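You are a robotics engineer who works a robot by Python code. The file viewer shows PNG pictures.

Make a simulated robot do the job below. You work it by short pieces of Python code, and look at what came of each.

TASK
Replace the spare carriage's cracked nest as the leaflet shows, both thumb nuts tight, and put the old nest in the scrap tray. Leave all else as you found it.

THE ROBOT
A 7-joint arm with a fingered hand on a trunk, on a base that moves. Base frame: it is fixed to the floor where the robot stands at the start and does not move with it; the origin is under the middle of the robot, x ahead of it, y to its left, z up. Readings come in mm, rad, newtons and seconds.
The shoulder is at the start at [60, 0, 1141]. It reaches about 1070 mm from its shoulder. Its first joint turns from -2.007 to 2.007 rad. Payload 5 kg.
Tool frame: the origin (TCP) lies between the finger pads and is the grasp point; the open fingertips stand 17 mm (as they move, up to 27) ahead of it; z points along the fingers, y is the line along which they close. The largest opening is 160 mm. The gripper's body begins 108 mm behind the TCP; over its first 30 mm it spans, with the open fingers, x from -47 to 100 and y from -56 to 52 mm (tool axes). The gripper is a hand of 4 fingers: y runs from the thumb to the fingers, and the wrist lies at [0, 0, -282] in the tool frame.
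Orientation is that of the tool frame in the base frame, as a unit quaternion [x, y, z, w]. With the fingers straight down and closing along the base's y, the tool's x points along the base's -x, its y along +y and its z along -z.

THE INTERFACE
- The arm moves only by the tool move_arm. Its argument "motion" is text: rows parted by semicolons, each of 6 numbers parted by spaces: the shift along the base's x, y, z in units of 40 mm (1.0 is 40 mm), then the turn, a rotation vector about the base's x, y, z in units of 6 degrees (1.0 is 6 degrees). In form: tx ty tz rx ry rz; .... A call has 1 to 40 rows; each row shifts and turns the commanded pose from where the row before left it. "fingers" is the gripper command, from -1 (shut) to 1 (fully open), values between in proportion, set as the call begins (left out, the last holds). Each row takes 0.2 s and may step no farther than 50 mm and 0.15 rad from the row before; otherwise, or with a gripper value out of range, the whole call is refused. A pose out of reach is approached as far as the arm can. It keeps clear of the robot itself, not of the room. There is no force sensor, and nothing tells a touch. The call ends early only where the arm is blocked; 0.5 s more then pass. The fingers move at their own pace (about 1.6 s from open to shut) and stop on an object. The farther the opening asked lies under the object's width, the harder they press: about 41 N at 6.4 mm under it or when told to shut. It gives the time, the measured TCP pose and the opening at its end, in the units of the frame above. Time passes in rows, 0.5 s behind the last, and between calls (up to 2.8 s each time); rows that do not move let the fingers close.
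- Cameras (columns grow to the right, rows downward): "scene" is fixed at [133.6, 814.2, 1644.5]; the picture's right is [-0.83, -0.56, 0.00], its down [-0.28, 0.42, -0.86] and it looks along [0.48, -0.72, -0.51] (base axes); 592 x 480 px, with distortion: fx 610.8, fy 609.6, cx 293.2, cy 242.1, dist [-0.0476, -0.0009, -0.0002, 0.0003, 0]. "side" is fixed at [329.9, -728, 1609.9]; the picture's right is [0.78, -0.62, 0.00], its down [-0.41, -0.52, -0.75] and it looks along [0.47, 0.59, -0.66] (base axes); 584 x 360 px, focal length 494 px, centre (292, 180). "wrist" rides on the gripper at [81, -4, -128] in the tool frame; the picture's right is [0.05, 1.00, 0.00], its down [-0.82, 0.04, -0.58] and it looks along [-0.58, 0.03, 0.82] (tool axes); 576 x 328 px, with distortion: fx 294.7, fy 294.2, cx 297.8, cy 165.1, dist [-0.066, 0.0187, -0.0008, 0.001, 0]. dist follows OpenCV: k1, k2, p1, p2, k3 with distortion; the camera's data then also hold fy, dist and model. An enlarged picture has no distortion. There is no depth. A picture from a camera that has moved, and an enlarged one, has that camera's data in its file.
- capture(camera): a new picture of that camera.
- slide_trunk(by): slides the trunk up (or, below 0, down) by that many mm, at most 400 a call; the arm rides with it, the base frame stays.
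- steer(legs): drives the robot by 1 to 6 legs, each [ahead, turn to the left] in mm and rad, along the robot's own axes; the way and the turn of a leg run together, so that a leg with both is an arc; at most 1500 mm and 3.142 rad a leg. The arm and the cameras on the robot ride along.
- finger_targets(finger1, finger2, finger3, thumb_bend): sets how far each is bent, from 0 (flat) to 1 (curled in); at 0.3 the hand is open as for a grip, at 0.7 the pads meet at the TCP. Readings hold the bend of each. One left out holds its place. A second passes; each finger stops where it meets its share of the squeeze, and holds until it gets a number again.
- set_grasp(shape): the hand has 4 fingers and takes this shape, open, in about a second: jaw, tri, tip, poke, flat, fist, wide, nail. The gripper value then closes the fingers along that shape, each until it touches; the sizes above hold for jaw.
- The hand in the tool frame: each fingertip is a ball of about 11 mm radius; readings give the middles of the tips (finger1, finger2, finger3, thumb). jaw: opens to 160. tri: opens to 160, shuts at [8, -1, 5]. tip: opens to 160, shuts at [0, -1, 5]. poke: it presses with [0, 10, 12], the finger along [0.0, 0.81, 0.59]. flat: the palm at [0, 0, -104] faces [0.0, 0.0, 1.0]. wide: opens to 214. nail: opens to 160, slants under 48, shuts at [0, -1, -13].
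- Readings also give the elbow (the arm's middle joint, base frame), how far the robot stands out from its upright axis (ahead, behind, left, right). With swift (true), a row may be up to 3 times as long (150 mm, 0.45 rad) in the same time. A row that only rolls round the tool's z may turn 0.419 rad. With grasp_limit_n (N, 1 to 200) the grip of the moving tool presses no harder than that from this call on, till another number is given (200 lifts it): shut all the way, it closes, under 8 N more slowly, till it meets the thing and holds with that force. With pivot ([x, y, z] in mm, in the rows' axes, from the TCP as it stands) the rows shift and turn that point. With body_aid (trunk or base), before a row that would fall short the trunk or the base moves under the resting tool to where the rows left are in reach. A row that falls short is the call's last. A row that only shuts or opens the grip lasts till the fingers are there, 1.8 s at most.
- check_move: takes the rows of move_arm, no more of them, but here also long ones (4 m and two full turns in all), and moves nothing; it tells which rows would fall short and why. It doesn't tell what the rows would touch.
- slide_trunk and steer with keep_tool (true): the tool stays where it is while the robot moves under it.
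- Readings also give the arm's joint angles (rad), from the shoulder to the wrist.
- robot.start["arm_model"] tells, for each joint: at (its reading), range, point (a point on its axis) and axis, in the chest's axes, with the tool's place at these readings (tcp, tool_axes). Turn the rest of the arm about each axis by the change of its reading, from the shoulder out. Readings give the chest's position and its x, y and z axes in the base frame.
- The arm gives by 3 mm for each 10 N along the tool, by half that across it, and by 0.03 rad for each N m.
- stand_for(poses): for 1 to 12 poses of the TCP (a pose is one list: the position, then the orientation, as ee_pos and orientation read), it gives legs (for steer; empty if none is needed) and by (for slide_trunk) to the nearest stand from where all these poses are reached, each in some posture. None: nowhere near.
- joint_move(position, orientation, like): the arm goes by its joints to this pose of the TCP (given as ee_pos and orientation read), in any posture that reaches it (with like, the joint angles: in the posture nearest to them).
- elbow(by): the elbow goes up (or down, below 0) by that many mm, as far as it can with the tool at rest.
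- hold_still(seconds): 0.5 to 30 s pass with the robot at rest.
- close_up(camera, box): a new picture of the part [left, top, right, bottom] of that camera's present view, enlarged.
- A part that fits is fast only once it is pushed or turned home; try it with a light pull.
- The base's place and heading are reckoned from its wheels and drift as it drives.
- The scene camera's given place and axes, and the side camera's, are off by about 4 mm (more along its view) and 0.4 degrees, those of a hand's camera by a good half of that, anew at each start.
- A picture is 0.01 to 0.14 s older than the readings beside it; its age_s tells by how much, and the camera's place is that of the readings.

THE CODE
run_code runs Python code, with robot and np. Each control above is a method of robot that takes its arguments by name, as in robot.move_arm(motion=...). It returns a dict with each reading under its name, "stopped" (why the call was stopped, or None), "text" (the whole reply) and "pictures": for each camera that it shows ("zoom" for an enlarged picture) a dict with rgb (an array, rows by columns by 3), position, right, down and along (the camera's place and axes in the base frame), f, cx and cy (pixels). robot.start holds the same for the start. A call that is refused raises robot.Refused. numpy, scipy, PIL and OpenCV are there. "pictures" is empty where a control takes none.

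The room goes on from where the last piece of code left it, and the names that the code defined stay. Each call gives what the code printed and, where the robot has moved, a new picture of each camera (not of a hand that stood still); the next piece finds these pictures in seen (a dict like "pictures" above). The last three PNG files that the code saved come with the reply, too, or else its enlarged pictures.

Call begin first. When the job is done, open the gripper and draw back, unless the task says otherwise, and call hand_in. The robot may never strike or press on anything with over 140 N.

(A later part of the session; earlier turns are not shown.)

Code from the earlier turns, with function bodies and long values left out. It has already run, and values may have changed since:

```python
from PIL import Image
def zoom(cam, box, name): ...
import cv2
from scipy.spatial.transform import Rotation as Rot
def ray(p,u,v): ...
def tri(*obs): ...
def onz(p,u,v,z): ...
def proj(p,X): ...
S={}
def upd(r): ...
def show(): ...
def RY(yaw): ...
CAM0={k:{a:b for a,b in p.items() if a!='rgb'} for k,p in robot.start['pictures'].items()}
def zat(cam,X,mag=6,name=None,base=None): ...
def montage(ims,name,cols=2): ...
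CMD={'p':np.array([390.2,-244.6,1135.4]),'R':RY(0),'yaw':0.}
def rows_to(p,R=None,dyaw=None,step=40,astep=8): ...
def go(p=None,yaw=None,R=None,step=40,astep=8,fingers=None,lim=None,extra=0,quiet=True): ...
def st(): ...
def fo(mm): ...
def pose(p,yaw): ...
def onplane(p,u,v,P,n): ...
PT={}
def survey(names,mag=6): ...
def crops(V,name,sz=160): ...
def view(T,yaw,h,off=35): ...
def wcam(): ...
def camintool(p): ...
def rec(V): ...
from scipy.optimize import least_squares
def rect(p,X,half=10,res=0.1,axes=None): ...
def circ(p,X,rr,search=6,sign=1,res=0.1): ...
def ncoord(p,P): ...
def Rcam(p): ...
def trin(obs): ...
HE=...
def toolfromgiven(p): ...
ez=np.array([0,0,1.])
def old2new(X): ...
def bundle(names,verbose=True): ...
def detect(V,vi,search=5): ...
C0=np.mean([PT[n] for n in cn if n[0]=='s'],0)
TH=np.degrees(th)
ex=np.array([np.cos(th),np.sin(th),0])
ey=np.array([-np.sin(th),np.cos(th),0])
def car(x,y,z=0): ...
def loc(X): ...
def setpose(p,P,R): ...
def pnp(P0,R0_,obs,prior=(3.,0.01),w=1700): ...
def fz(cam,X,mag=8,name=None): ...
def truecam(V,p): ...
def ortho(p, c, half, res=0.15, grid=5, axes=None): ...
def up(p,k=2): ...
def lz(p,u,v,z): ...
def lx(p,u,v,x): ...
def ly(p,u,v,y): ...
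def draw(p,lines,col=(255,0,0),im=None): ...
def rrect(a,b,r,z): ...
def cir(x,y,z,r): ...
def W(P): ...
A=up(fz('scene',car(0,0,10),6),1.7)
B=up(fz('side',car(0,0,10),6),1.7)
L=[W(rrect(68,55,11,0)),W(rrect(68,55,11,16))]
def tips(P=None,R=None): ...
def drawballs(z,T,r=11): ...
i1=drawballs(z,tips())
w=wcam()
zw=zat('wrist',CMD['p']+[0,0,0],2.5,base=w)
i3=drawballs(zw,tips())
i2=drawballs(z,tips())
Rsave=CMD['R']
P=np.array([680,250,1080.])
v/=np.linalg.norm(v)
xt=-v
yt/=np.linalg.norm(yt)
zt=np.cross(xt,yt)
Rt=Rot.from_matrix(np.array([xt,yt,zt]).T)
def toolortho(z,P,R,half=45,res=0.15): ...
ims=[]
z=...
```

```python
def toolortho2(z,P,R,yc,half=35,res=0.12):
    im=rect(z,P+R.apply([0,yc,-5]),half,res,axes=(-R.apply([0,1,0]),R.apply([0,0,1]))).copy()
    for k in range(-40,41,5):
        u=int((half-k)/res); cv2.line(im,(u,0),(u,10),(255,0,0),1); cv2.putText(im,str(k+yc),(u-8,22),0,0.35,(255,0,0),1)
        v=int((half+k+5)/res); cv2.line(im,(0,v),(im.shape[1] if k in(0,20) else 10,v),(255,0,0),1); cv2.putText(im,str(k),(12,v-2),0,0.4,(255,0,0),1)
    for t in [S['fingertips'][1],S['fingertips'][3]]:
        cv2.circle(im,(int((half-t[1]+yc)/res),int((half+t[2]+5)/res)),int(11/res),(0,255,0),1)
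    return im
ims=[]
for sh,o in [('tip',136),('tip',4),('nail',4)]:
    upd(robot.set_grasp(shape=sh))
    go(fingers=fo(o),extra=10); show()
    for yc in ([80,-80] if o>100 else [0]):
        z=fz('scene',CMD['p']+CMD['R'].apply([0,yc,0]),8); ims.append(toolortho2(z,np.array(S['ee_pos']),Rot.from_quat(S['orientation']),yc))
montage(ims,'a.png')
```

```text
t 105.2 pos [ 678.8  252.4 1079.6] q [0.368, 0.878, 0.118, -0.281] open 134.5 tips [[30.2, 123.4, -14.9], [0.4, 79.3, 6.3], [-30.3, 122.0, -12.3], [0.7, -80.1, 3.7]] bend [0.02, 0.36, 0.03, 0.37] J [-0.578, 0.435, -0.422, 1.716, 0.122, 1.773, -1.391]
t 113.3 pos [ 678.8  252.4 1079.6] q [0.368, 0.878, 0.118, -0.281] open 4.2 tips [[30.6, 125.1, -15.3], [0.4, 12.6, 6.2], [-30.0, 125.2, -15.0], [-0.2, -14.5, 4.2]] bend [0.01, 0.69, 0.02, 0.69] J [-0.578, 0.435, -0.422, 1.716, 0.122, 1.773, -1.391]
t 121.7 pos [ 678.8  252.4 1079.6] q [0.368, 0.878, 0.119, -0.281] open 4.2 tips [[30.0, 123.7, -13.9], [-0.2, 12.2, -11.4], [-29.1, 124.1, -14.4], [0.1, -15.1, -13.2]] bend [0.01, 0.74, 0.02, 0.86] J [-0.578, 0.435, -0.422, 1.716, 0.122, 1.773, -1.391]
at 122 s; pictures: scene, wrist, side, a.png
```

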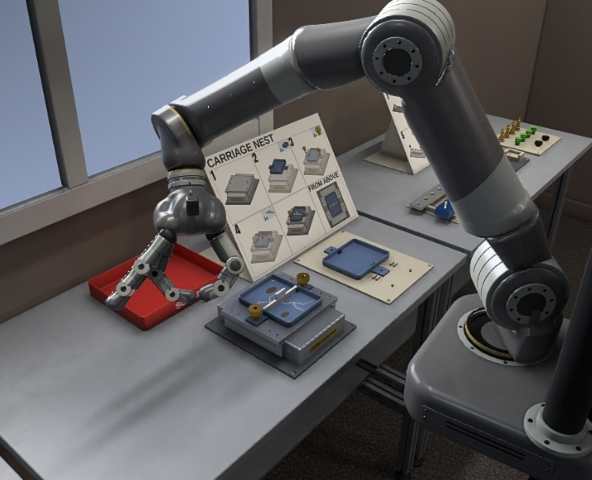

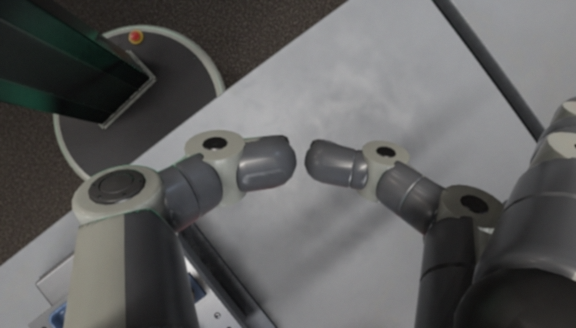

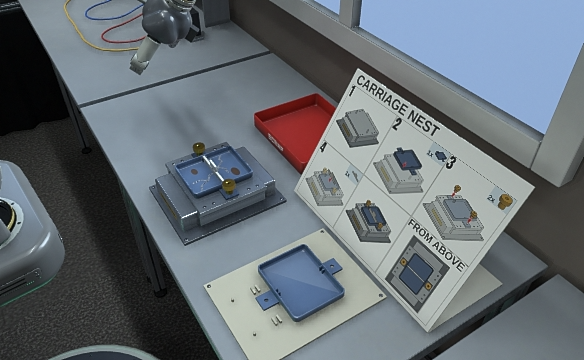

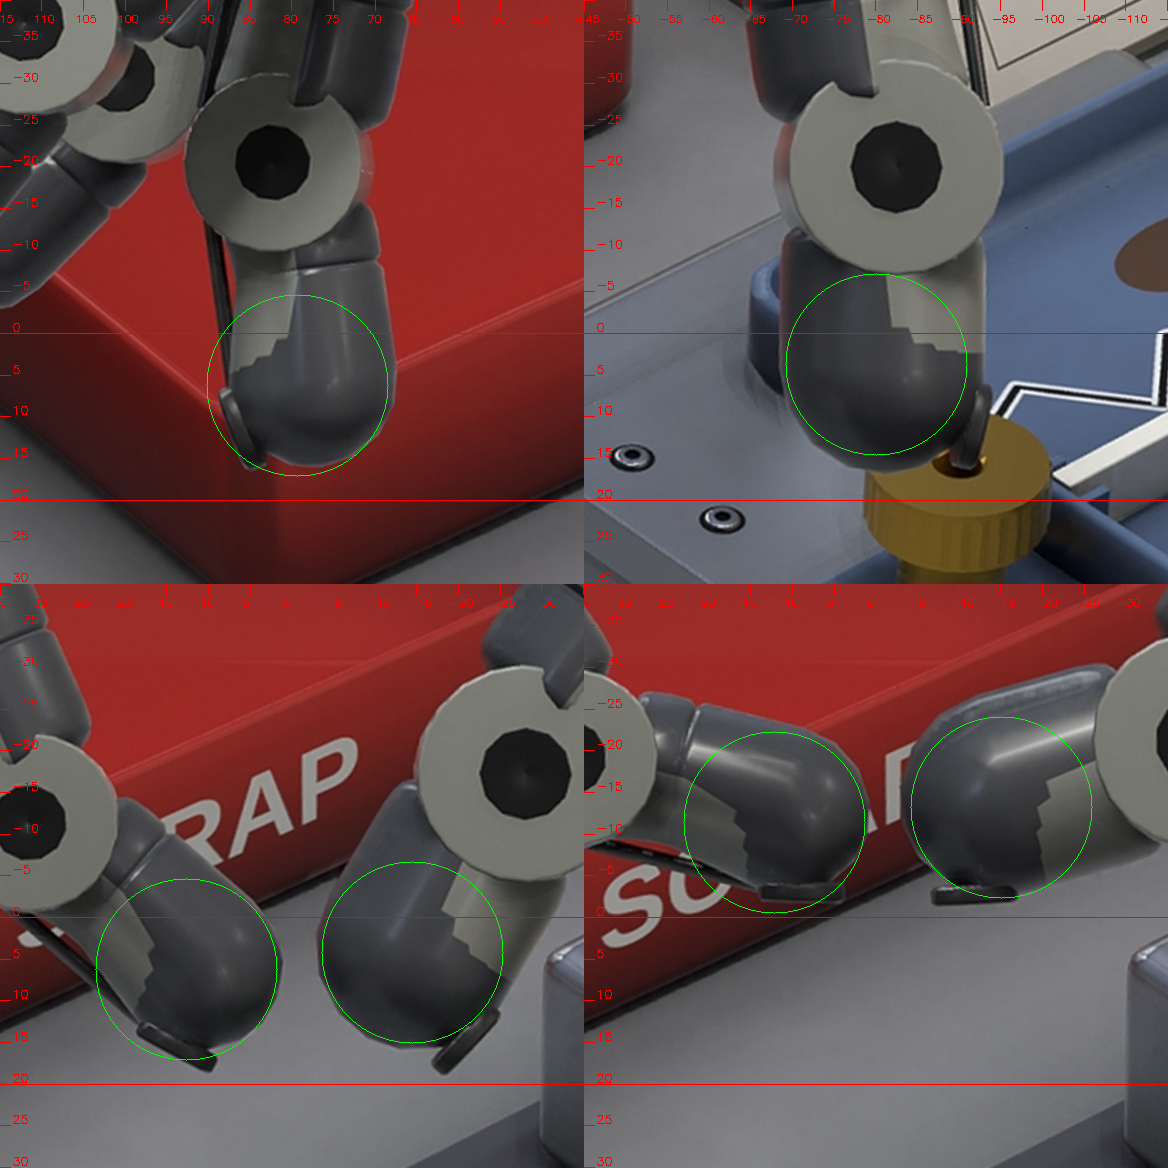

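```python
upd(robot.set_grasp(shape='jaw'))
go(R=RY(-56)); 
FE=[n for n in PT if n[0] in 'sb']
LAST={}
def locate(verbose=True,names=None):
    p=wcam()
    Pg,Rg=toolfromgiven(p); Pe=np.array(S['ee_pos']); Re=Rot.from_quat(S['orientation'])
    P0=(Pg+Pe)/2; R0_=Rot.concatenate([Rg,Re]).mean(weights=[2,1])
    pc=setpose(p,P0+R0_.apply(HE['t']),R0_*HE['R'])
    obs=[];used=[]
    for n in (names or FE):
        if (PT[n]-pc['position'])@pc['along']<60 or np.linalg.norm(PT[n]-pc['position'])>420: continue
        u,v=proj(pc,PT[n])[0]
        if not(8<u<568 and 8<v<320): continue
        z=setpose(zat('wrist',PT[n],6,base=pc),pc['position'],Rcam(pc))
        P,s,r=circ(z,PT[n],[3.3] if n[0]=='s' else [3.8],3.5)
        if s>0.74: obs.append((PT[n],ncoord(z,P))); used.append(n)
    P,R,e=P0,R0_,0
    if obs:
        X=np.array([o[0] for o in obs]);xy=np.array([o[1] for o in obs])
        def f(x):
            R=Rot.from_rotvec(x[3:]/1000)*R0_; P=P0+x[:3]; c=(R*HE['R']).inv().apply(X-P-R.apply(HE['t']))
            return np.concatenate([((c[:,:2]/c[:,2:]-xy)*1700/0.2).ravel(),x[:3]/0.6,x[3:]/0.8])
        s=least_squares(f,np.zeros(6),method='lm'); P=P0+s.x[:3];R=Rot.from_rotvec(s.x[3:]/1000)*R0_; e=np.sqrt((s.fun[:-6]**2).mean())*0.2
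    LAST.update(P=P,R=R,cam=setpose(p,P+R.apply(HE['t']),R*HE['R']),n=len(obs))
    if verbose: print('true',loc(P),'vs cmd',loc(P)-loc(CMD['p']),'rot vs cmd',np.degrees((R*CMD['R'].inv()).as_rotvec()),'vs read',P-P0,used,'rms %.2f'%e)
    return P,R
def wz(X,mag=4,name=None):
    pc=LAST['cam']; return setpose(zat('wrist',X,mag,name,base=pc),pc['position'],Rcam(pc))
def servo(P,R=None,tol=0.25,n=4,verbose=False,rot=True):
    R=RY(CMD['yaw']) if R is None else R
    for i in range(n):
        Pt,Rt=locate(verbose)
        e=np.array(P)-Pt; er=(R*Rt.inv())
        if np.linalg.norm(e)<tol and (not rot or np.degrees(er.magnitude())<0.15): break
        go(CMD['p']+e,R=(er*CMD['R']) if rot else None,extra=1)
    else: Pt,Rt=locate(verbose)
    print('servo',i,'true',loc(Pt),'err',loc(Pt)-loc(P),'rot err',np.degrees((Rt*R.inv()).as_rotvec()),'n',LAST['n'])
NN=np.array([22.25,-303.35])
go(car(0,-100,150),yaw=TH)
go(car(NN[0],NN[1],60),quiet=False)
go(car(NN[0],NN[1],0),extra=1)
servo(car(NN[0],NN[1],0),verbose=True)
def nestlines(c,ang,z0,f=W):
    Rz=Rot.from_euler('z',ang,degrees=True); o=np.array([c[0],c[1],z0])
    L=[rrect(68,55,11,16),cir(0,72,4,3.5),cir(0,-72,4,3.5)]+[np.array([[-15,55*s,4],[-15,85.5*s,4],[15,85.5*s,4],[15,55*s,4]]) for s in (1,-1)]
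    return [f(Rz.apply(l)+o) for l in L]
z=up(wz(car(NN[0],NN[1],-50),1.8),1.7); Image.fromarray(draw(z,nestlines(NN,90,-56))).save('a.png')
```

```text
t 128.2 pos [ 688.4 -300.   982.2] err [1.11 2.99 0.15] yaw -5.9 aerr [ 0.1  -0.23  0.42] open 159.8 J [0.012, 0.522, -0.771, 1.847, 0.143, 1.117, -2.756] roll [6.283, -0.524] chest [205.6, 0.5, 1140.6]
true [  21.79 -301.24   -1.55] vs cmd [-0.46  2.11 -1.55] rot vs cmd [0.07 0.01 0.28] vs read [-0.1  -0.01  0.54] ['b2', 'b1'] rms 0.01
true [  21.74 -303.28    0.38] vs cmd [-0.98  2.18 -1.17] rot vs cmd [ 0.14 -0.    0.07] vs read [0.29 0.14 0.38] ['b2', 'b1'] rms 0.01
true [  21.84 -303.44    0.38] vs cmd [-1.39  2.1  -0.79] rot vs cmd [ 0.21  0.03 -0.12] vs read [0.38 0.07 0.39] ['b2', 'b1'] rms 0.06
true [  21.84 -303.42    0.16] vs cmd [-1.8   2.02 -0.62] rot vs cmd [0.25 0.03 0.2 ] vs read [ 0.08 -0.45  0.39] ['b2', 'b1'] rms 0.04
true [  23.18 -303.37   -0.03] vs cmd [-0.87  2.   -0.65] rot vs cmd [-0.01 -0.14  0.11] vs read [ 0.44  0.25 -0.33] ['b2', 'b1'] rms 0.04
servo 3 true [  23.18 -303.37   -0.03] err [ 0.93 -0.02 -0.03] rot err [-0.25 -0.17 -0.08] n 2
at 132 s; pictures: scene, wrist, side, a.png
```

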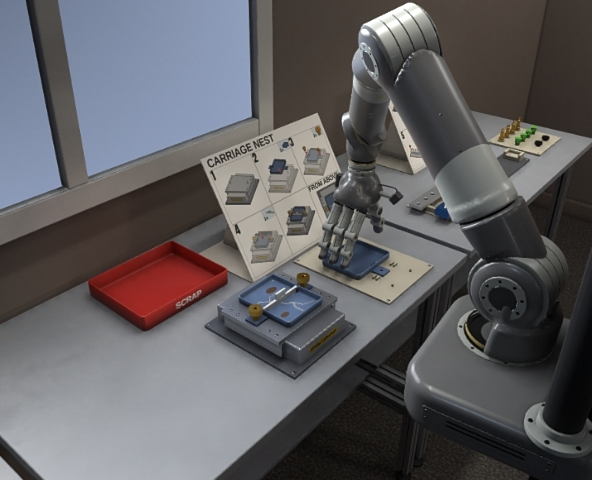

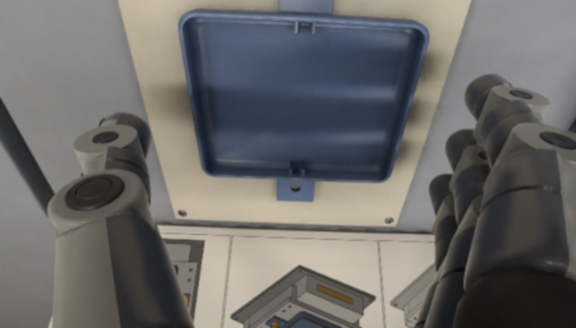

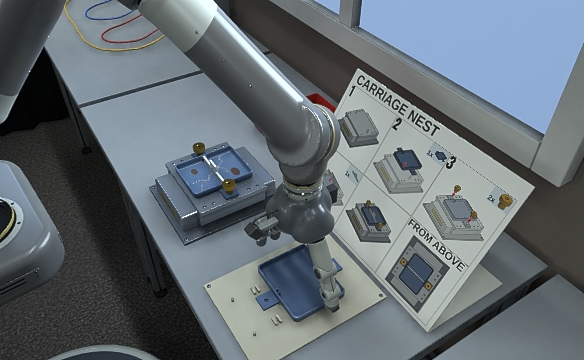

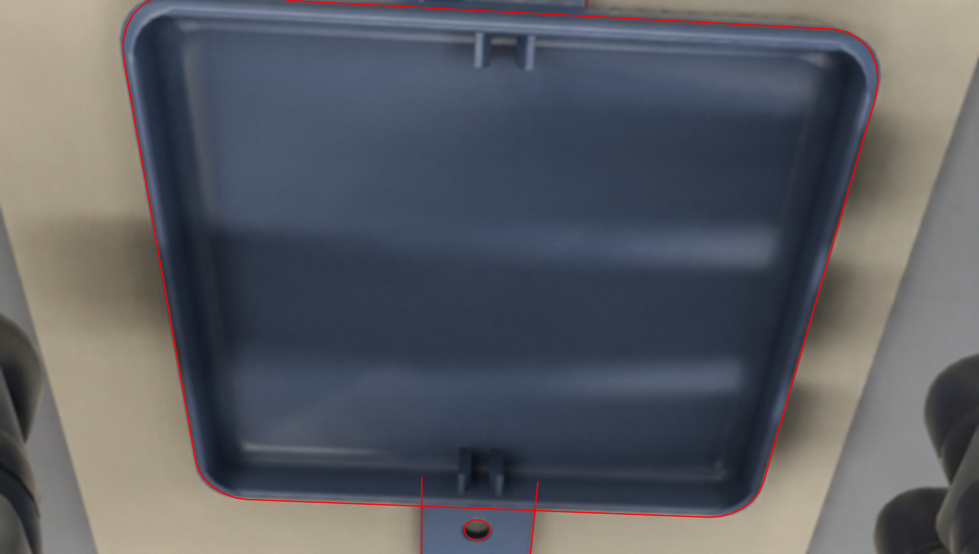

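```python
def rel(d,step=40,extra=1,**kw): return go(CMD['p']+ex*d[0]+ey*d[1]+ez*d[2],step=step,extra=extra,**kw)
rel([-0.5,0,-30],step=10)
P,R=locate()
l=loc(P); rel([0,NN[1]+0.5-l[1],-38.0-l[2]],step=3)
P,R=locate()
A=fz('scene',car(NN[0],NN[1]+68,-45),7);B=fz('side',car(NN[0],NN[1]-68,-45),7); montage([A,B],'a.png')
```

```text
true [  22.47 -304.1   -29.68] vs cmd [-1.08  1.28 -0.31] rot vs cmd [ 0.06 -0.12  0.17] vs read [ 0.28 -0.16  0.04] ['b2', 'b1'] rms 0.05
true [  21.94 -302.8   -38.2 ] vs cmd [-1.61  1.33 -0.5 ] rot vs cmd [ 0.02 -0.06  0.13] vs read [-0.07  0.6   0.2 ] ['b1'] rms 0.01
at 134 s; pictures: scene, wrist, side, a.png
```

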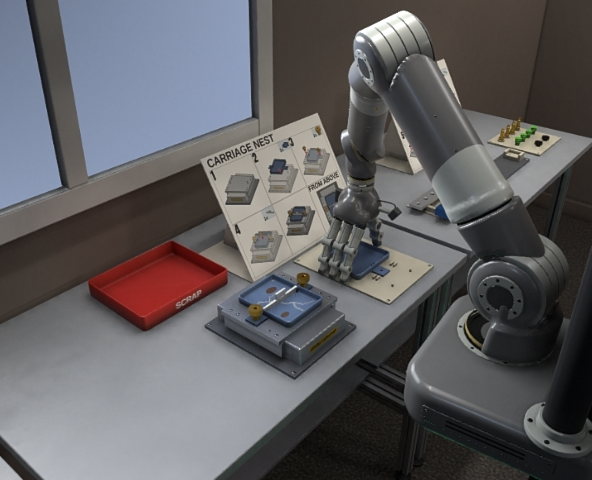

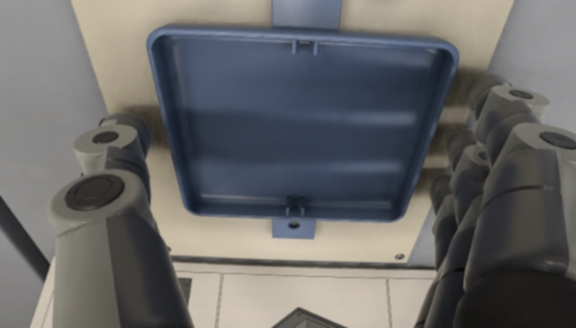

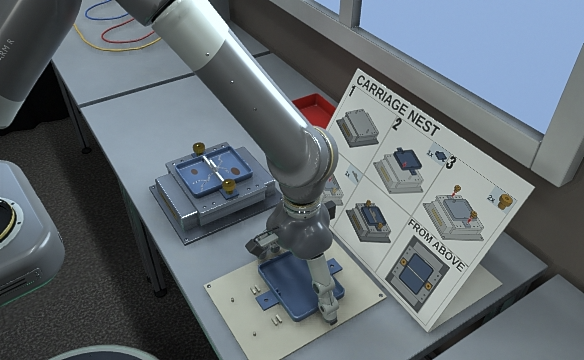

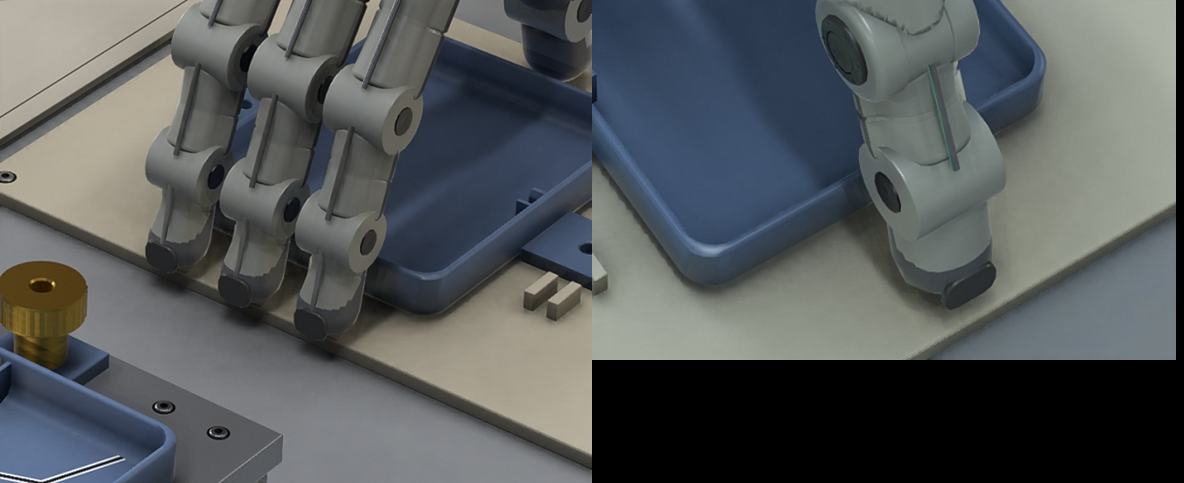

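```python
go(fingers=fo(142),lim=15,extra=3); show()
go(fingers=-1,lim=15,extra=6); show()
def nestfit(zs,c,ang,z0,rpy=(0,0),verbose=True):
    pass
P,R=locate()
z=up(wz(car(NN[0],NN[1],-50),1.5),1.6); i1=draw(z,nestlines(NN,90,-56))
rel([0,0,10],step=3); show()
P,R=locate()
z=up(wz(car(NN[0],NN[1],-40),1.5),1.6); i2=draw(z,nestlines(NN,90,-46))
montage([i1,i2],'a.png',1)
A=fz('scene',car(NN[0]-40,NN[1],-45),6);B=fz('side',car(NN[0],NN[1]-20,-45),5); montage([draw(A,nestlines(NN,90,-46)),draw(B,nestlines(NN,90,-46))],'b.png')
```

```text
t 135.8 pos [ 687.5 -301.7  883.9] q [0.053, 0.999, -0.001, 0.002] open 136.3 tips [[29.4, 78.4, 7.2], [0.2, 79.5, 6.5], [-30.6, 78.0, 6.9], [0.2, -80.5, 5.3]] bend [0.36, 0.36, 0.36, 0.36] J [0.124, 0.66, -0.625, 1.897, 0.314, 0.88, -2.751]
t 137.6 pos [ 687.5 -301.7  884. ] q [0.053, 0.999, -0.001, 0.002] open 133.1 tips [[29.7, 76.9, 6.4], [-0.1, 77.0, 7.1], [-30.1, 77.3, 7.3], [-0.3, -77.6, 5.1]] bend [0.37, 0.37, 0.37, 0.37] J [0.124, 0.66, -0.625, 1.897, 0.314, 0.881, -2.751]
true [  22.25 -302.42  -38.11] vs cmd [-1.3   1.71 -0.42] rot vs cmd [ 0.04 -0.14  0.16] vs read [ 0.17  0.66 -0.01] ['b2', 'b1'] rms 0.02
t 138.7 pos [ 687.  -303.5  894.3] q [0.053, 0.999, -0.001, 0.002] open 133.1 tips [[29.7, 76.9, 6.4], [-0.1, 77.0, 7.1], [-30.1, 77.3, 7.3], [-0.3, -77.6, 5.1]] bend [0.37, 0.37, 0.37, 0.37] J [0.117, 0.641, -0.634, 1.897, 0.293, 0.899, -2.745]
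true [  21.76 -302.65  -27.9 ] vs cmd [-1.79  1.48 -0.21] rot vs cmd [-0.03 -0.17  0.1 ] vs read [0.21 0.53 0.12] ['b2', 'b1'] rms 0.02
at 139 s; pictures: scene, wrist, side, a.png, b.png
```

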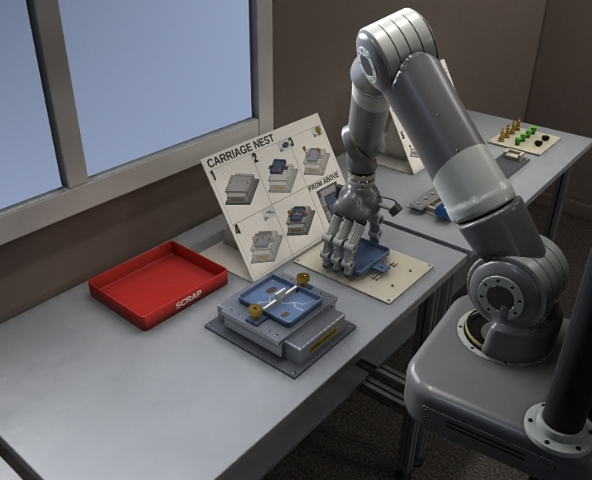

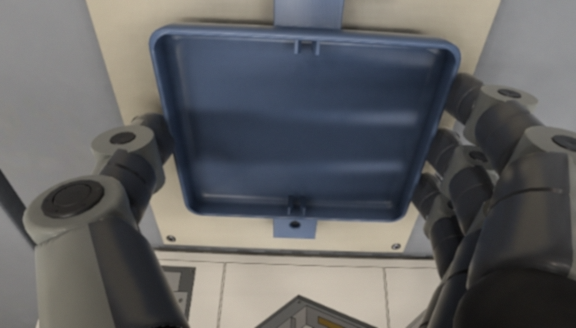

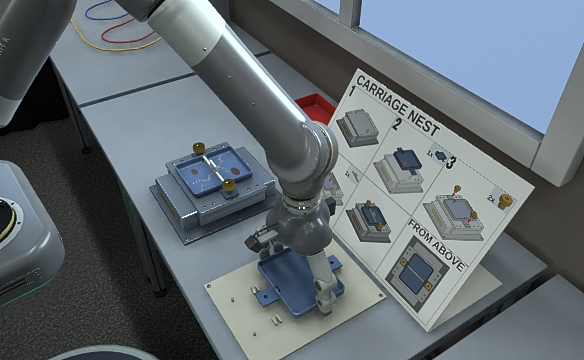

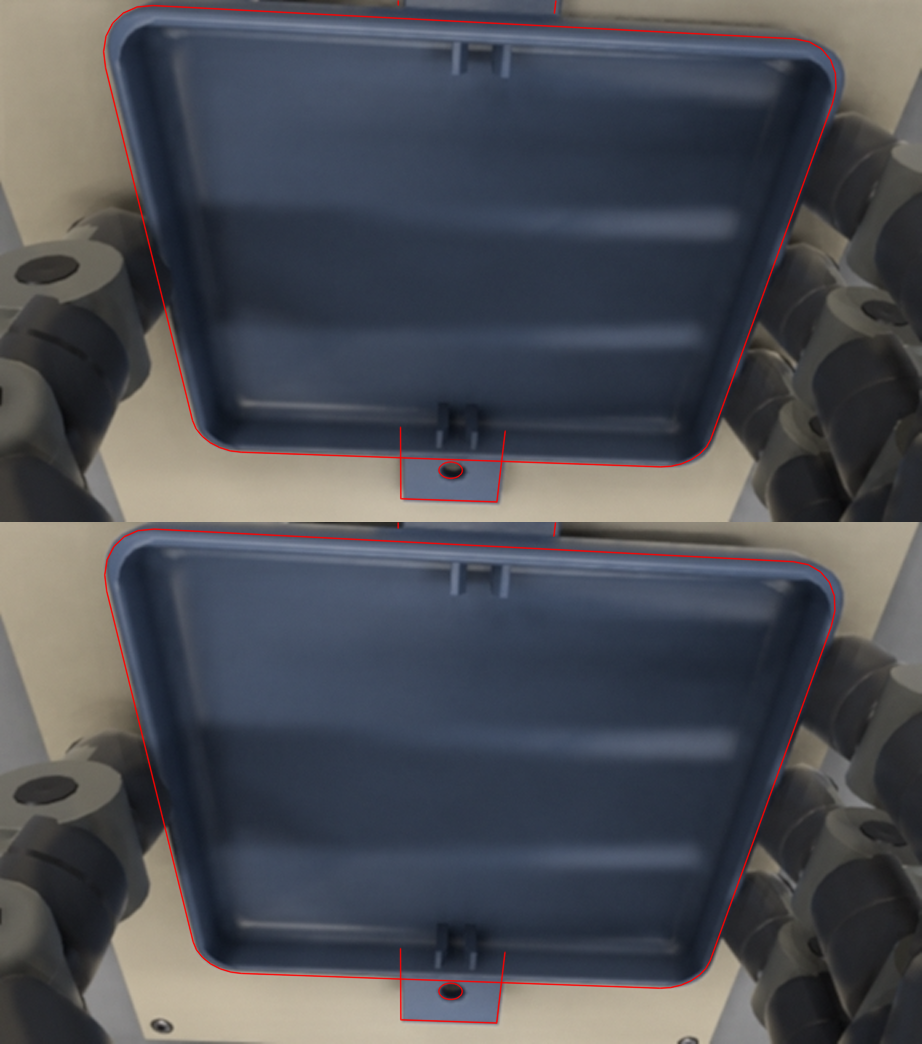

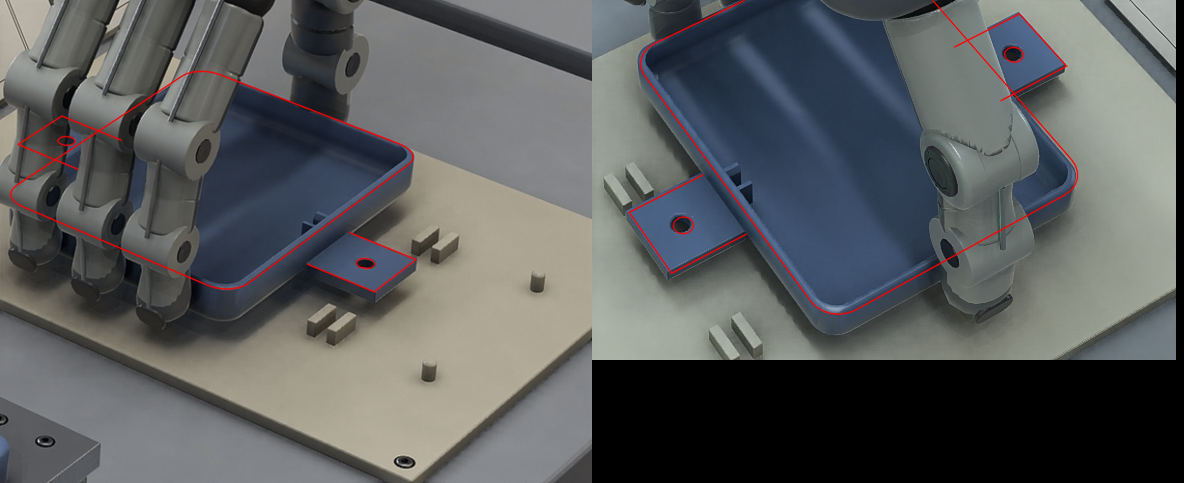

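```python
rel([22.5,0,0],step=6)
P,R=locate(); l=loc(P)
rel([0,0,-38.3-l[2]],step=2.5,extra=2)
P,R=locate()
go(fingers=fo(156),extra=5); show()
rel([0,0,45],step=10)
P,R=locate()
def holes(zs,c,ang,z0):
    out=[]
    for s in (1,-1):
        X=W(Rot.from_euler('z',ang,degrees=True).apply([0,72*s,4])+[c[0],c[1],z0])[0]
        for cam in zs:
            z=wz(X,6) if cam=='wrist' else fz(cam,X,10)
            P,sc_,r=circ(z,X,[3.5,3.7,3.9],4); out.append((cam,s,loc(P),sc_)); print(cam,s,loc(P),'%.2f r%.1f'%(sc_,r))
    return out
holes(['side','scene'],[44.5,-302.5],90,-56);
```

```text
true [  44.52 -303.24  -27.97] vs cmd [-1.53  0.89 -0.28] rot vs cmd [-0.04 -0.14  0.09] vs read [ 0.27 -0.6  -0.63] ['b2', 'b1'] rms 0.01
true [  44.36 -302.58  -38.18] vs cmd [-1.69  1.54 -0.16] rot vs cmd [ 0.09 -0.17  0.14] vs read [ 0.18  0.61 -0.36] ['b2', 'b1'] rms 0.02
t 143.7 pos [ 709.3 -305.3  883.8] q [0.053, 0.999, -0.001, 0.002] open 157.7 tips [[30.3, 89.1, 6.6], [0.4, 88.1, 7.4], [-29.6, 88.6, 6.7], [0.7, -91.9, 3.9]] bend [0.31, 0.31, 0.31, 0.31] J [0.131, 0.693, -0.607, 1.831, 0.297, 0.915, -2.723]
true [  44.12 -303.15    6.31] vs cmd [-1.93  0.97 -0.67] rot vs cmd [-0.   -0.14  0.06] vs read [ 0.15 -0.26  0.41] ['b2', 'b1'] rms 0.05
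side 1 [ -27.57 -302.22  -52.  ] 0.62 r3.7
scene 1 [ -27.23 -302.88  -52.  ] 0.74 r3.5
side -1 [ 118.35 -303.19  -52.  ] 0.13 r3.5
scene -1 [ 119.99 -301.56  -52.  ] 0.22 r3.7
at 145 s; pictures: scene, wrist, side, 408_zoom.png, 409_zoom.png, 410_zoom.png
```

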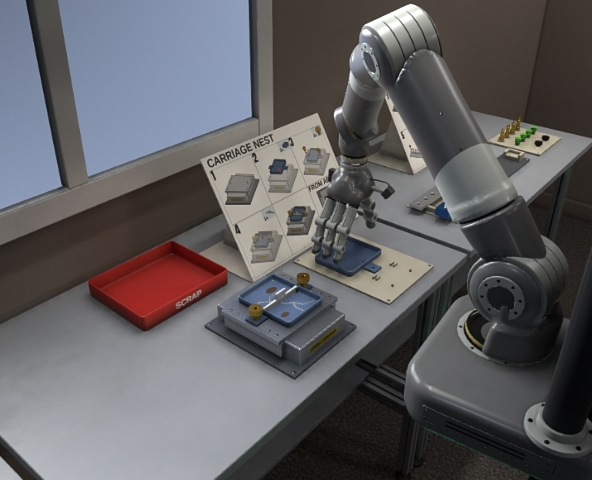

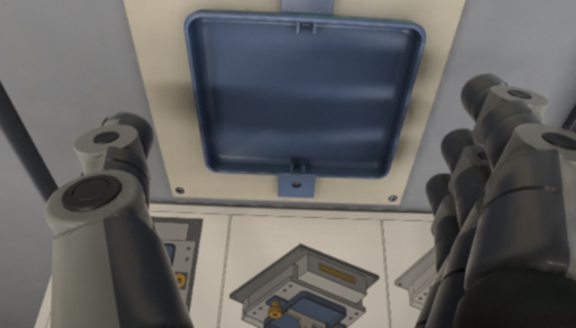

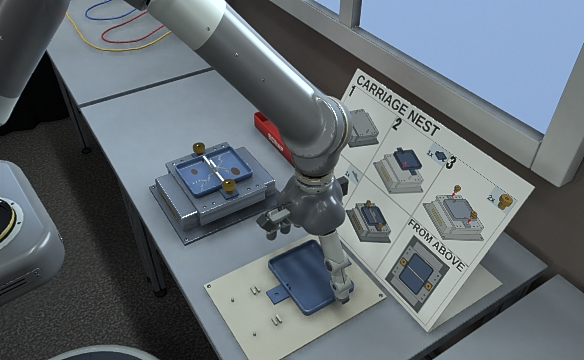

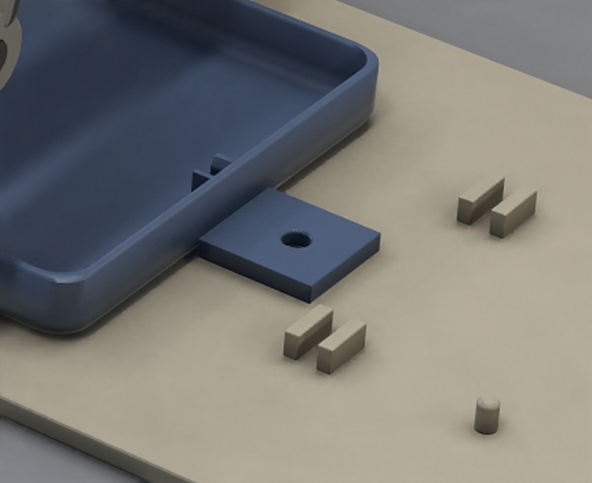

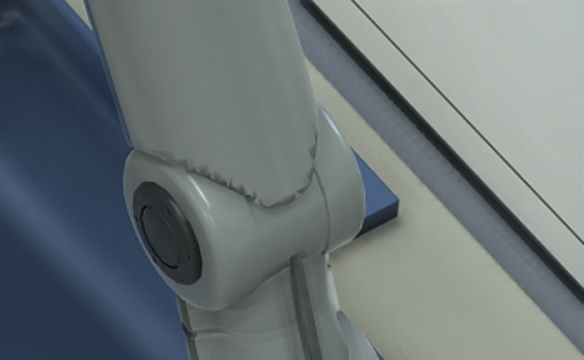

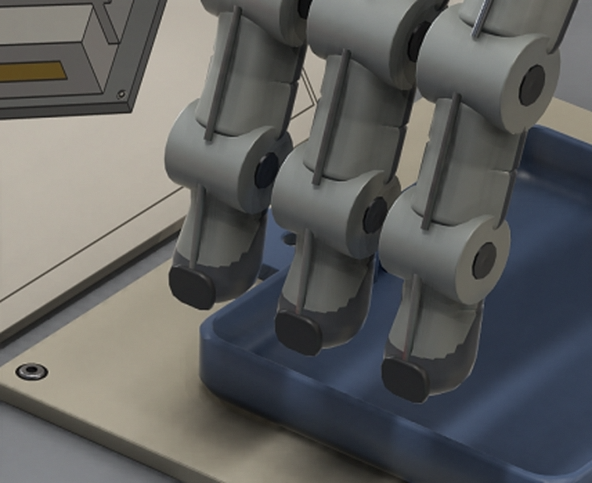

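```python
rel([0,0,90])
go(car(0,-100,130),yaw=TH-90)
upd(robot.set_grasp(shape='tip'))
def RT(yaw,a): return RY(yaw)*Rot.from_euler('x',a,degrees=True)
go(car(0,0,90),R=RT(TH-90,-4.2),fingers=fo(22),lim=15,extra=6,quiet=False); show()
Rd=RT(TH-90,-4.2)
pin=np.array([0,-0.9,5.0])   # pinch point in tool
def tcp_for(X,R,pin): return np.array(X)-R.apply(pin)
go(tcp_for(car(0,0,55),Rd,pin),extra=1)
servo(tcp_for(car(0,0,55),Rd,pin),Rd,tol=0.4,n=2,verbose=True)
def divlines(P,R):
    # origin at bottom centre; x normal, y along, z up
    o=[[-50,0],[50,0],[50,12],[14,12],[14,26],[-14,26],[-14,12],[-50,12],[-50,0]]
    return [P+R.apply([[s*2,a,b] for a,b in o]) for s in(1,-1)]
Rc=Rot.from_euler('z',TH,degrees=True)
z=up(wz(car(0,0,20),2.2),1.7); Image.fromarray(draw(z,divlines(car(0,0,4.5),Rc))).save('a.png')
```

```text
t 152.3 pos [ 694.6    3.7 1012.9] err [-1.87  2.66  0.85] yaw -95.9 aerr [-0.03  0.06  0.25] open 34.8 J [-1.147, 0.33, -1.276, 2.164, 0.162, 0.99, -0.541] roll [5.236, -2.793] chest [205.3, 1.1, 1141.7]
t 152.3 pos [ 694.6    3.7 1012.9] q [0.741, 0.671, 0.024, 0.027] open 34.8 tips [[30.1, 125.2, -14.7], [-0.7, 21.8, 5.8], [-29.3, 124.0, -15.2], [0.8, -36.5, 3.8]] bend [0.02, 0.64, 0.02, 0.58] J [-1.147, 0.33, -1.276, 2.164, 0.162, 0.99, -0.541]
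true [-2.49  0.48 60.85] vs cmd [-3.02  0.48  0.8 ] rot vs cmd [-0.08 -0.02  0.15] vs read [-0.16 -0.17  0.74] ['sR2', 'b1'] rms 0.04
true [ 1.03  0.7  59.82] vs cmd [-2.52  1.18  0.57] rot vs cmd [-0.09 -0.02  0.31] vs read [ 0.42 -0.05  0.36] ['sR2', 'sR3', 'b1'] rms 0.03
true [ 0.79 -0.05 60.15] vs cmd [-2.26  1.13  0.66] rot vs cmd [-0.15 -0.06  0.48] vs read [0.62 0.39 0.05] ['sR2', 'sR3', 'b1'] rms 0.07
servo 1 true [ 0.79 -0.05 60.15] err [ 0.26 -0.05  0.1 ] rot err [-0.06 -0.04  0.17] n 3
at 155 s; pictures: scene, wrist, side, a.png
```

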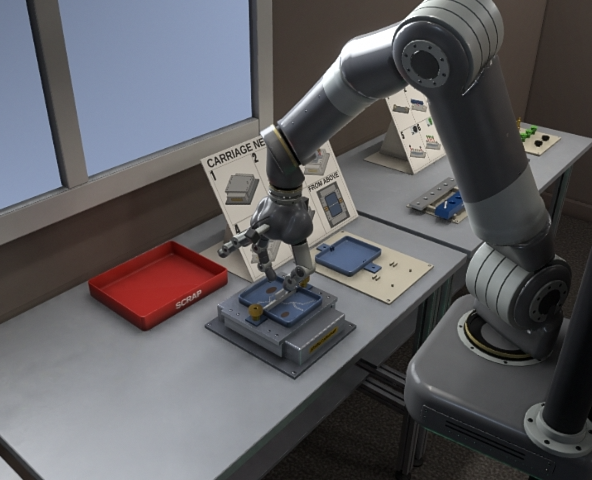

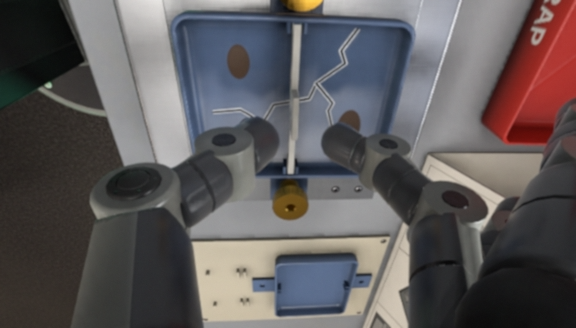

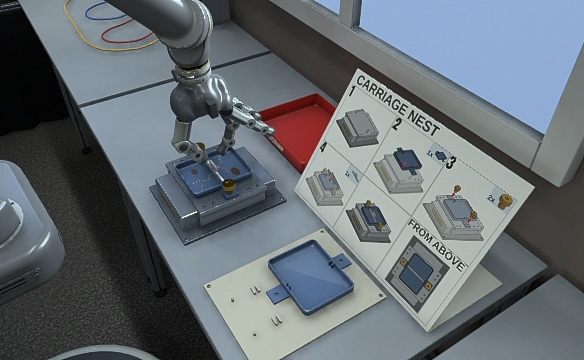

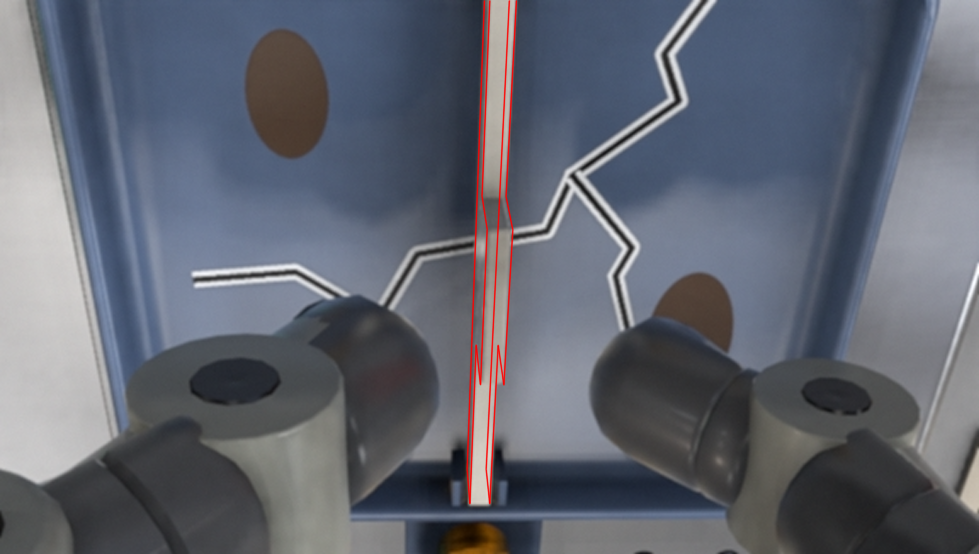

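```python
rel([0,0,-22],step=8); P,R=locate(); show()
e=tcp_for(car(0,0,24.5),Rd,pin)-P
go(CMD['p']+e,step=4,extra=1); P,R=locate(); print('pinch',loc(P+R.apply(pin)))
go(fingers=fo(12),lim=15,extra=4); show()
go(fingers=-1,lim=15,extra=6); show()
P,R=locate()
z=up(wz(car(0,0,20),2.2),1.2); i1=draw(z,divlines(car(0,0,4.5),Rc))
Pg0,Rg0=P,R
rel([0,0,6],step=2); rel([0,0,24],step=5); show()
P,R=locate()
DP=Rg0.inv().apply(car(0,0,4.5)-Pg0); DR=Rg0.inv()*Rc
L=divlines(P+R.apply(DP),R*DR)
z=up(wz(P+R.apply(DP)+[0,0,15],2.2),1.2); i2=draw(z,L)
A=fz('scene',P+R.apply(DP)+[0,0,10],7);B=fz('side',P+R.apply(DP)+[0,0,10],7)
montage([i1,i2,draw(A,L),draw(B,L)],'a.png')
```

```text
true [ 0.74  0.07 38.53] vs cmd [-2.32  1.25  1.04] rot vs cmd [-0.11 -0.05  0.48] vs read [-0.43  0.19  0.6 ] ['sR1', 'sR2', 'sR3', 'b1'] rms 0.10
t 155.7 pos [698.    1.  959.4] q [0.741, 0.671, 0.024, 0.027] open 21.9 tips [[29.7, 125.1, -15.1], [0.2, 20.9, 6.3], [-29.4, 122.7, -14.6], [-0.1, -23.1, 3.9]] bend [0.01, 0.65, 0.02, 0.64] J [-0.974, 0.424, -1.107, 2.203, 0.342, 0.867, -0.628]
true [ 0.44 -0.02 28.98] vs cmd [-2.41  1.23  0.47] rot vs cmd [-0.16 -0.03  0.51] vs read [ 0.4   0.15 -0.98] ['sR1', 'sR2', 'sR3', 'b1'] rms 0.10
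pinch [-0.09 -0.03 23.93]
t 158.2 pos [696.8   1.1 952.3] q [0.741, 0.671, 0.024, 0.027] open 12.8 tips [[29.7, 125.1, -15.1], [0.6, 16.0, 6.6], [-30.0, 124.9, -14.7], [-0.1, -19.1, 5.0]] bend [0.01, 0.67, 0.02, 0.67] J [-0.949, 0.438, -1.079, 2.21, 0.374, 0.845, -0.642]
t 160.2 pos [696.7   1.1 952.2] q [0.741, 0.671, 0.024, 0.027] open 0.8 tips [[30.3, 100.0, 2.3], [-0.5, 9.4, 6.1], [-30.1, 99.8, 3.1], [0.3, -11.2, 3.2]] bend [0.22, 0.71, 0.23, 0.69] J [-0.949, 0.438, -1.079, 2.21, 0.374, 0.845, -0.642]
true [ 0.54  0.07 29.16] vs cmd [-2.31  1.32  0.66] rot vs cmd [-0.16 -0.1   0.5 ] vs read [ 0.44  0.14 -1.07] ['sR1', 'sR2', 'sR3'] rms 0.06
t 162.7 pos [696.4   1.6 981.9] q [0.741, 0.671, 0.024, 0.028] open 0.8 tips [[30.2, 99.3, 2.8], [-0.5, 9.4, 6.1], [-29.9, 97.1, 3.7], [0.3, -11.2, 3.2]] bend [0.23, 0.71, 0.25, 0.69] J [-1.044, 0.389, -1.178, 2.19, 0.274, 0.916, -0.597]
true [-0.56  1.24 59.33] vs cmd [-3.41  2.49  0.83] rot vs cmd [-0.08 -0.09  0.44] vs read [-0.1   0.88 -0.2 ] ['sR2', 'b1'] rms 0.05
at 163 s; pictures: scene, wrist, side, a.png
```

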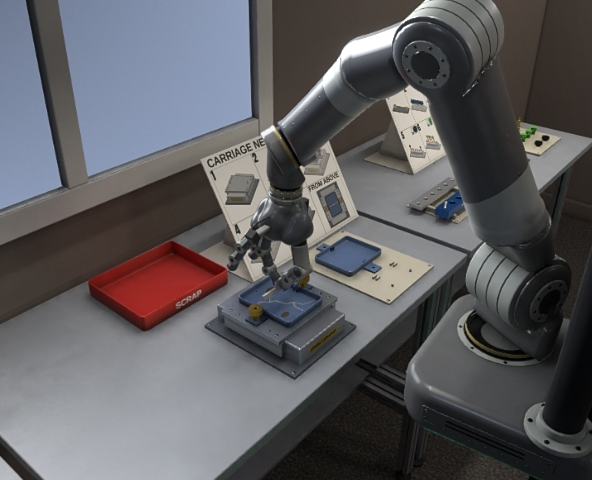

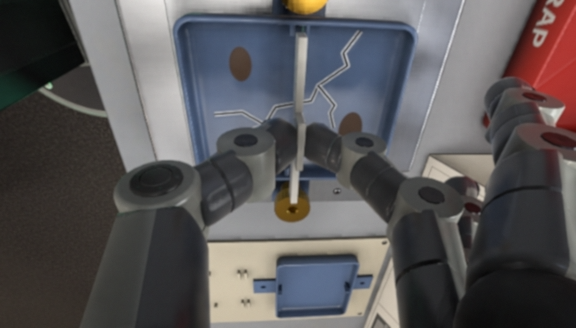

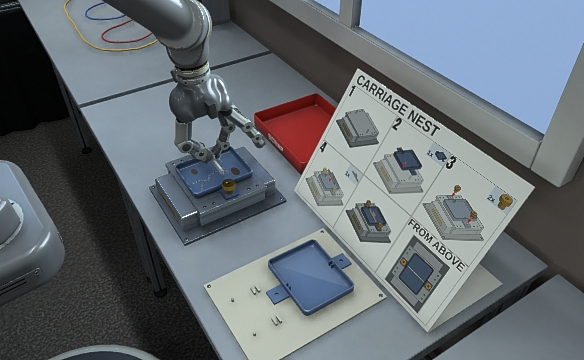

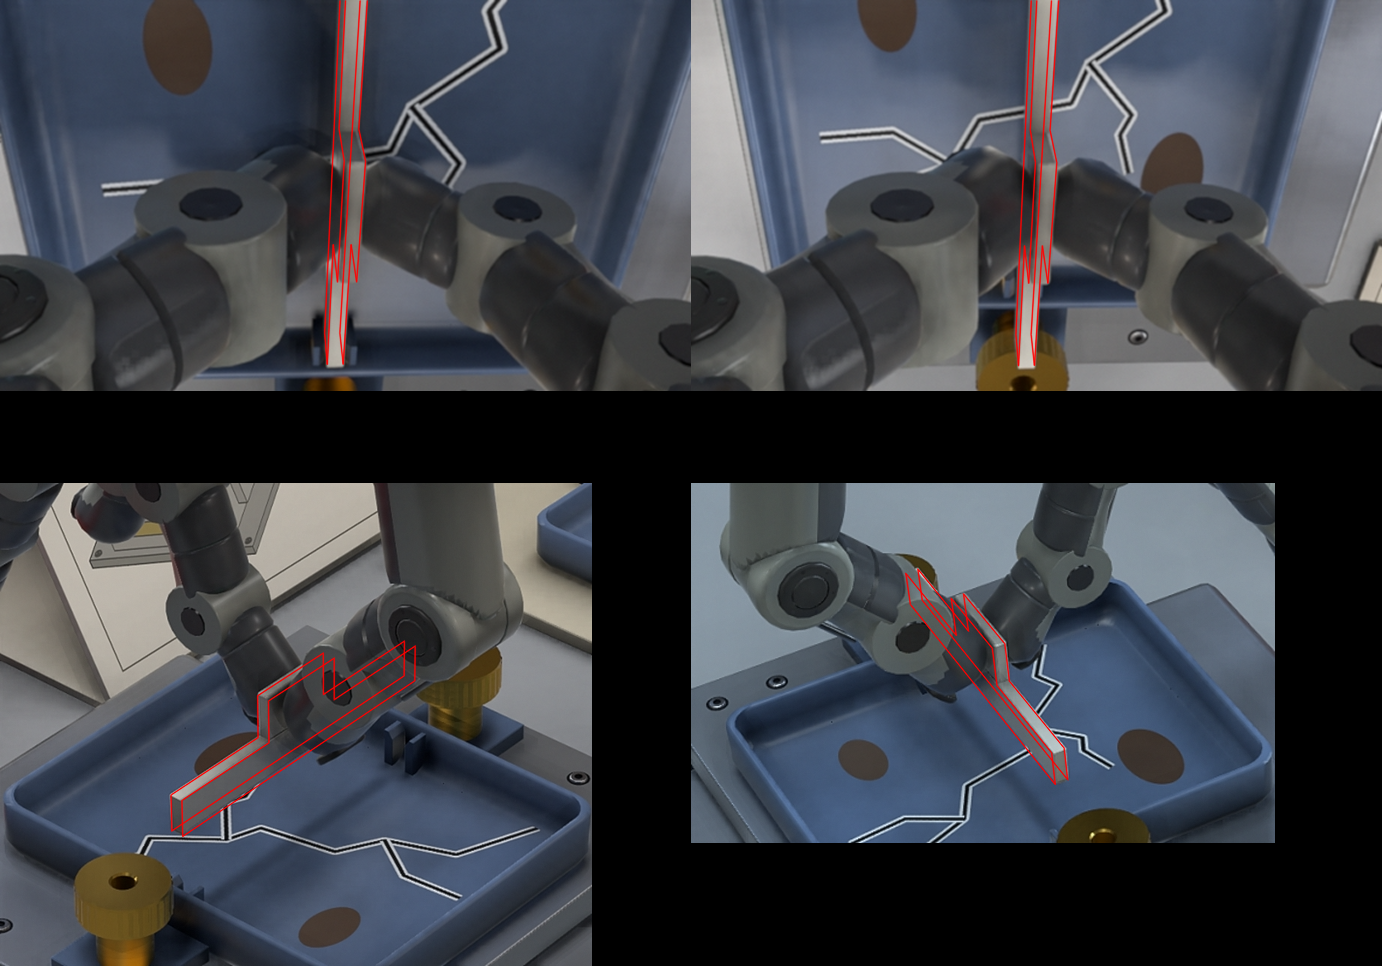

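```python
def objtarget(X,Ro,OP,OR):
    R=Ro*OR.inv(); return np.array(X)-R.apply(OP),R
Pt,Rt_=objtarget(car(-54.65,-310,-56+14),Rc,DP,DR)
off=CMD['p']-LAST['P']
rel([0,0,20]); go(np.array([Pt[0],Pt[1],CMD['p'][2]])+[off[0],off[1],0],step=25,extra=1)
go(Pt+off+[0,0,15],step=15,extra=1); show()
P,R=locate()
go(CMD['p']+(Pt-P),R=(Rt_*R.inv())*CMD['R'],step=5,extra=1)
P,R=locate(); print('divider',loc(P+R.apply(DP)),np.degrees((R*DR*Rc.inv()).as_rotvec()))
def restlines():
    L=[]
    for y0,y1 in [(-265,-280),(-340,-355)]:
        for x0,x1 in [(-61,-57.7),(-51.6,-48.4)]: L.append(W([[x0,y0,-50],[x1,y0,-50],[x1,y1,-50],[x0,y1,-50],[x0,y0,-50]]))
    return L
def divview(extra=[]):
    P,R=LAST['P'],LAST['R']; X=P+R.apply(DP); L=divlines(X,R*DR)
    ims=[draw(z,extra,(0,255,0),draw(z,L)) for z in [wz(X+ey*35+[0,0,5],4),wz(X-ey*35+[0,0,5],5),fz('scene',X+[0,0,8],8),fz('side',X+[0,0,8],7)]]
    montage(ims,'a.png')
divview(restlines())
```

```text
t 168.0 pos [ 611.  -302.9  918.3] q [0.744, 0.668, 0.024, 0.027] open 0.8 tips [[30.2, 99.3, 2.8], [-0.5, 9.4, 6.1], [-29.9, 97.1, 3.7], [0.3, -11.2, 3.2]] bend [0.23, 0.71, 0.25, 0.69] J [-0.038, 0.548, -0.925, 2.128, 0.51, 0.873, -1.489]
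true [ -53.27 -311.04   -4.05] vs cmd [-2.57  1.37 -0.89] rot vs cmd [-0.03 -0.02  0.05] vs read [0. 0. 0.] [] rms 0.00
true [ -54.05 -309.58  -15.76] vs cmd [-2.52  1.72  0.69] rot vs cmd [ 0.1  -0.04  0.05] vs read [0. 0. 0.] [] rms 0.00
divider [ -54.59 -309.6   -40.42] [ 0.13 -0.02 -0.01]
at 169 s; pictures: scene, wrist, side, a.png
```

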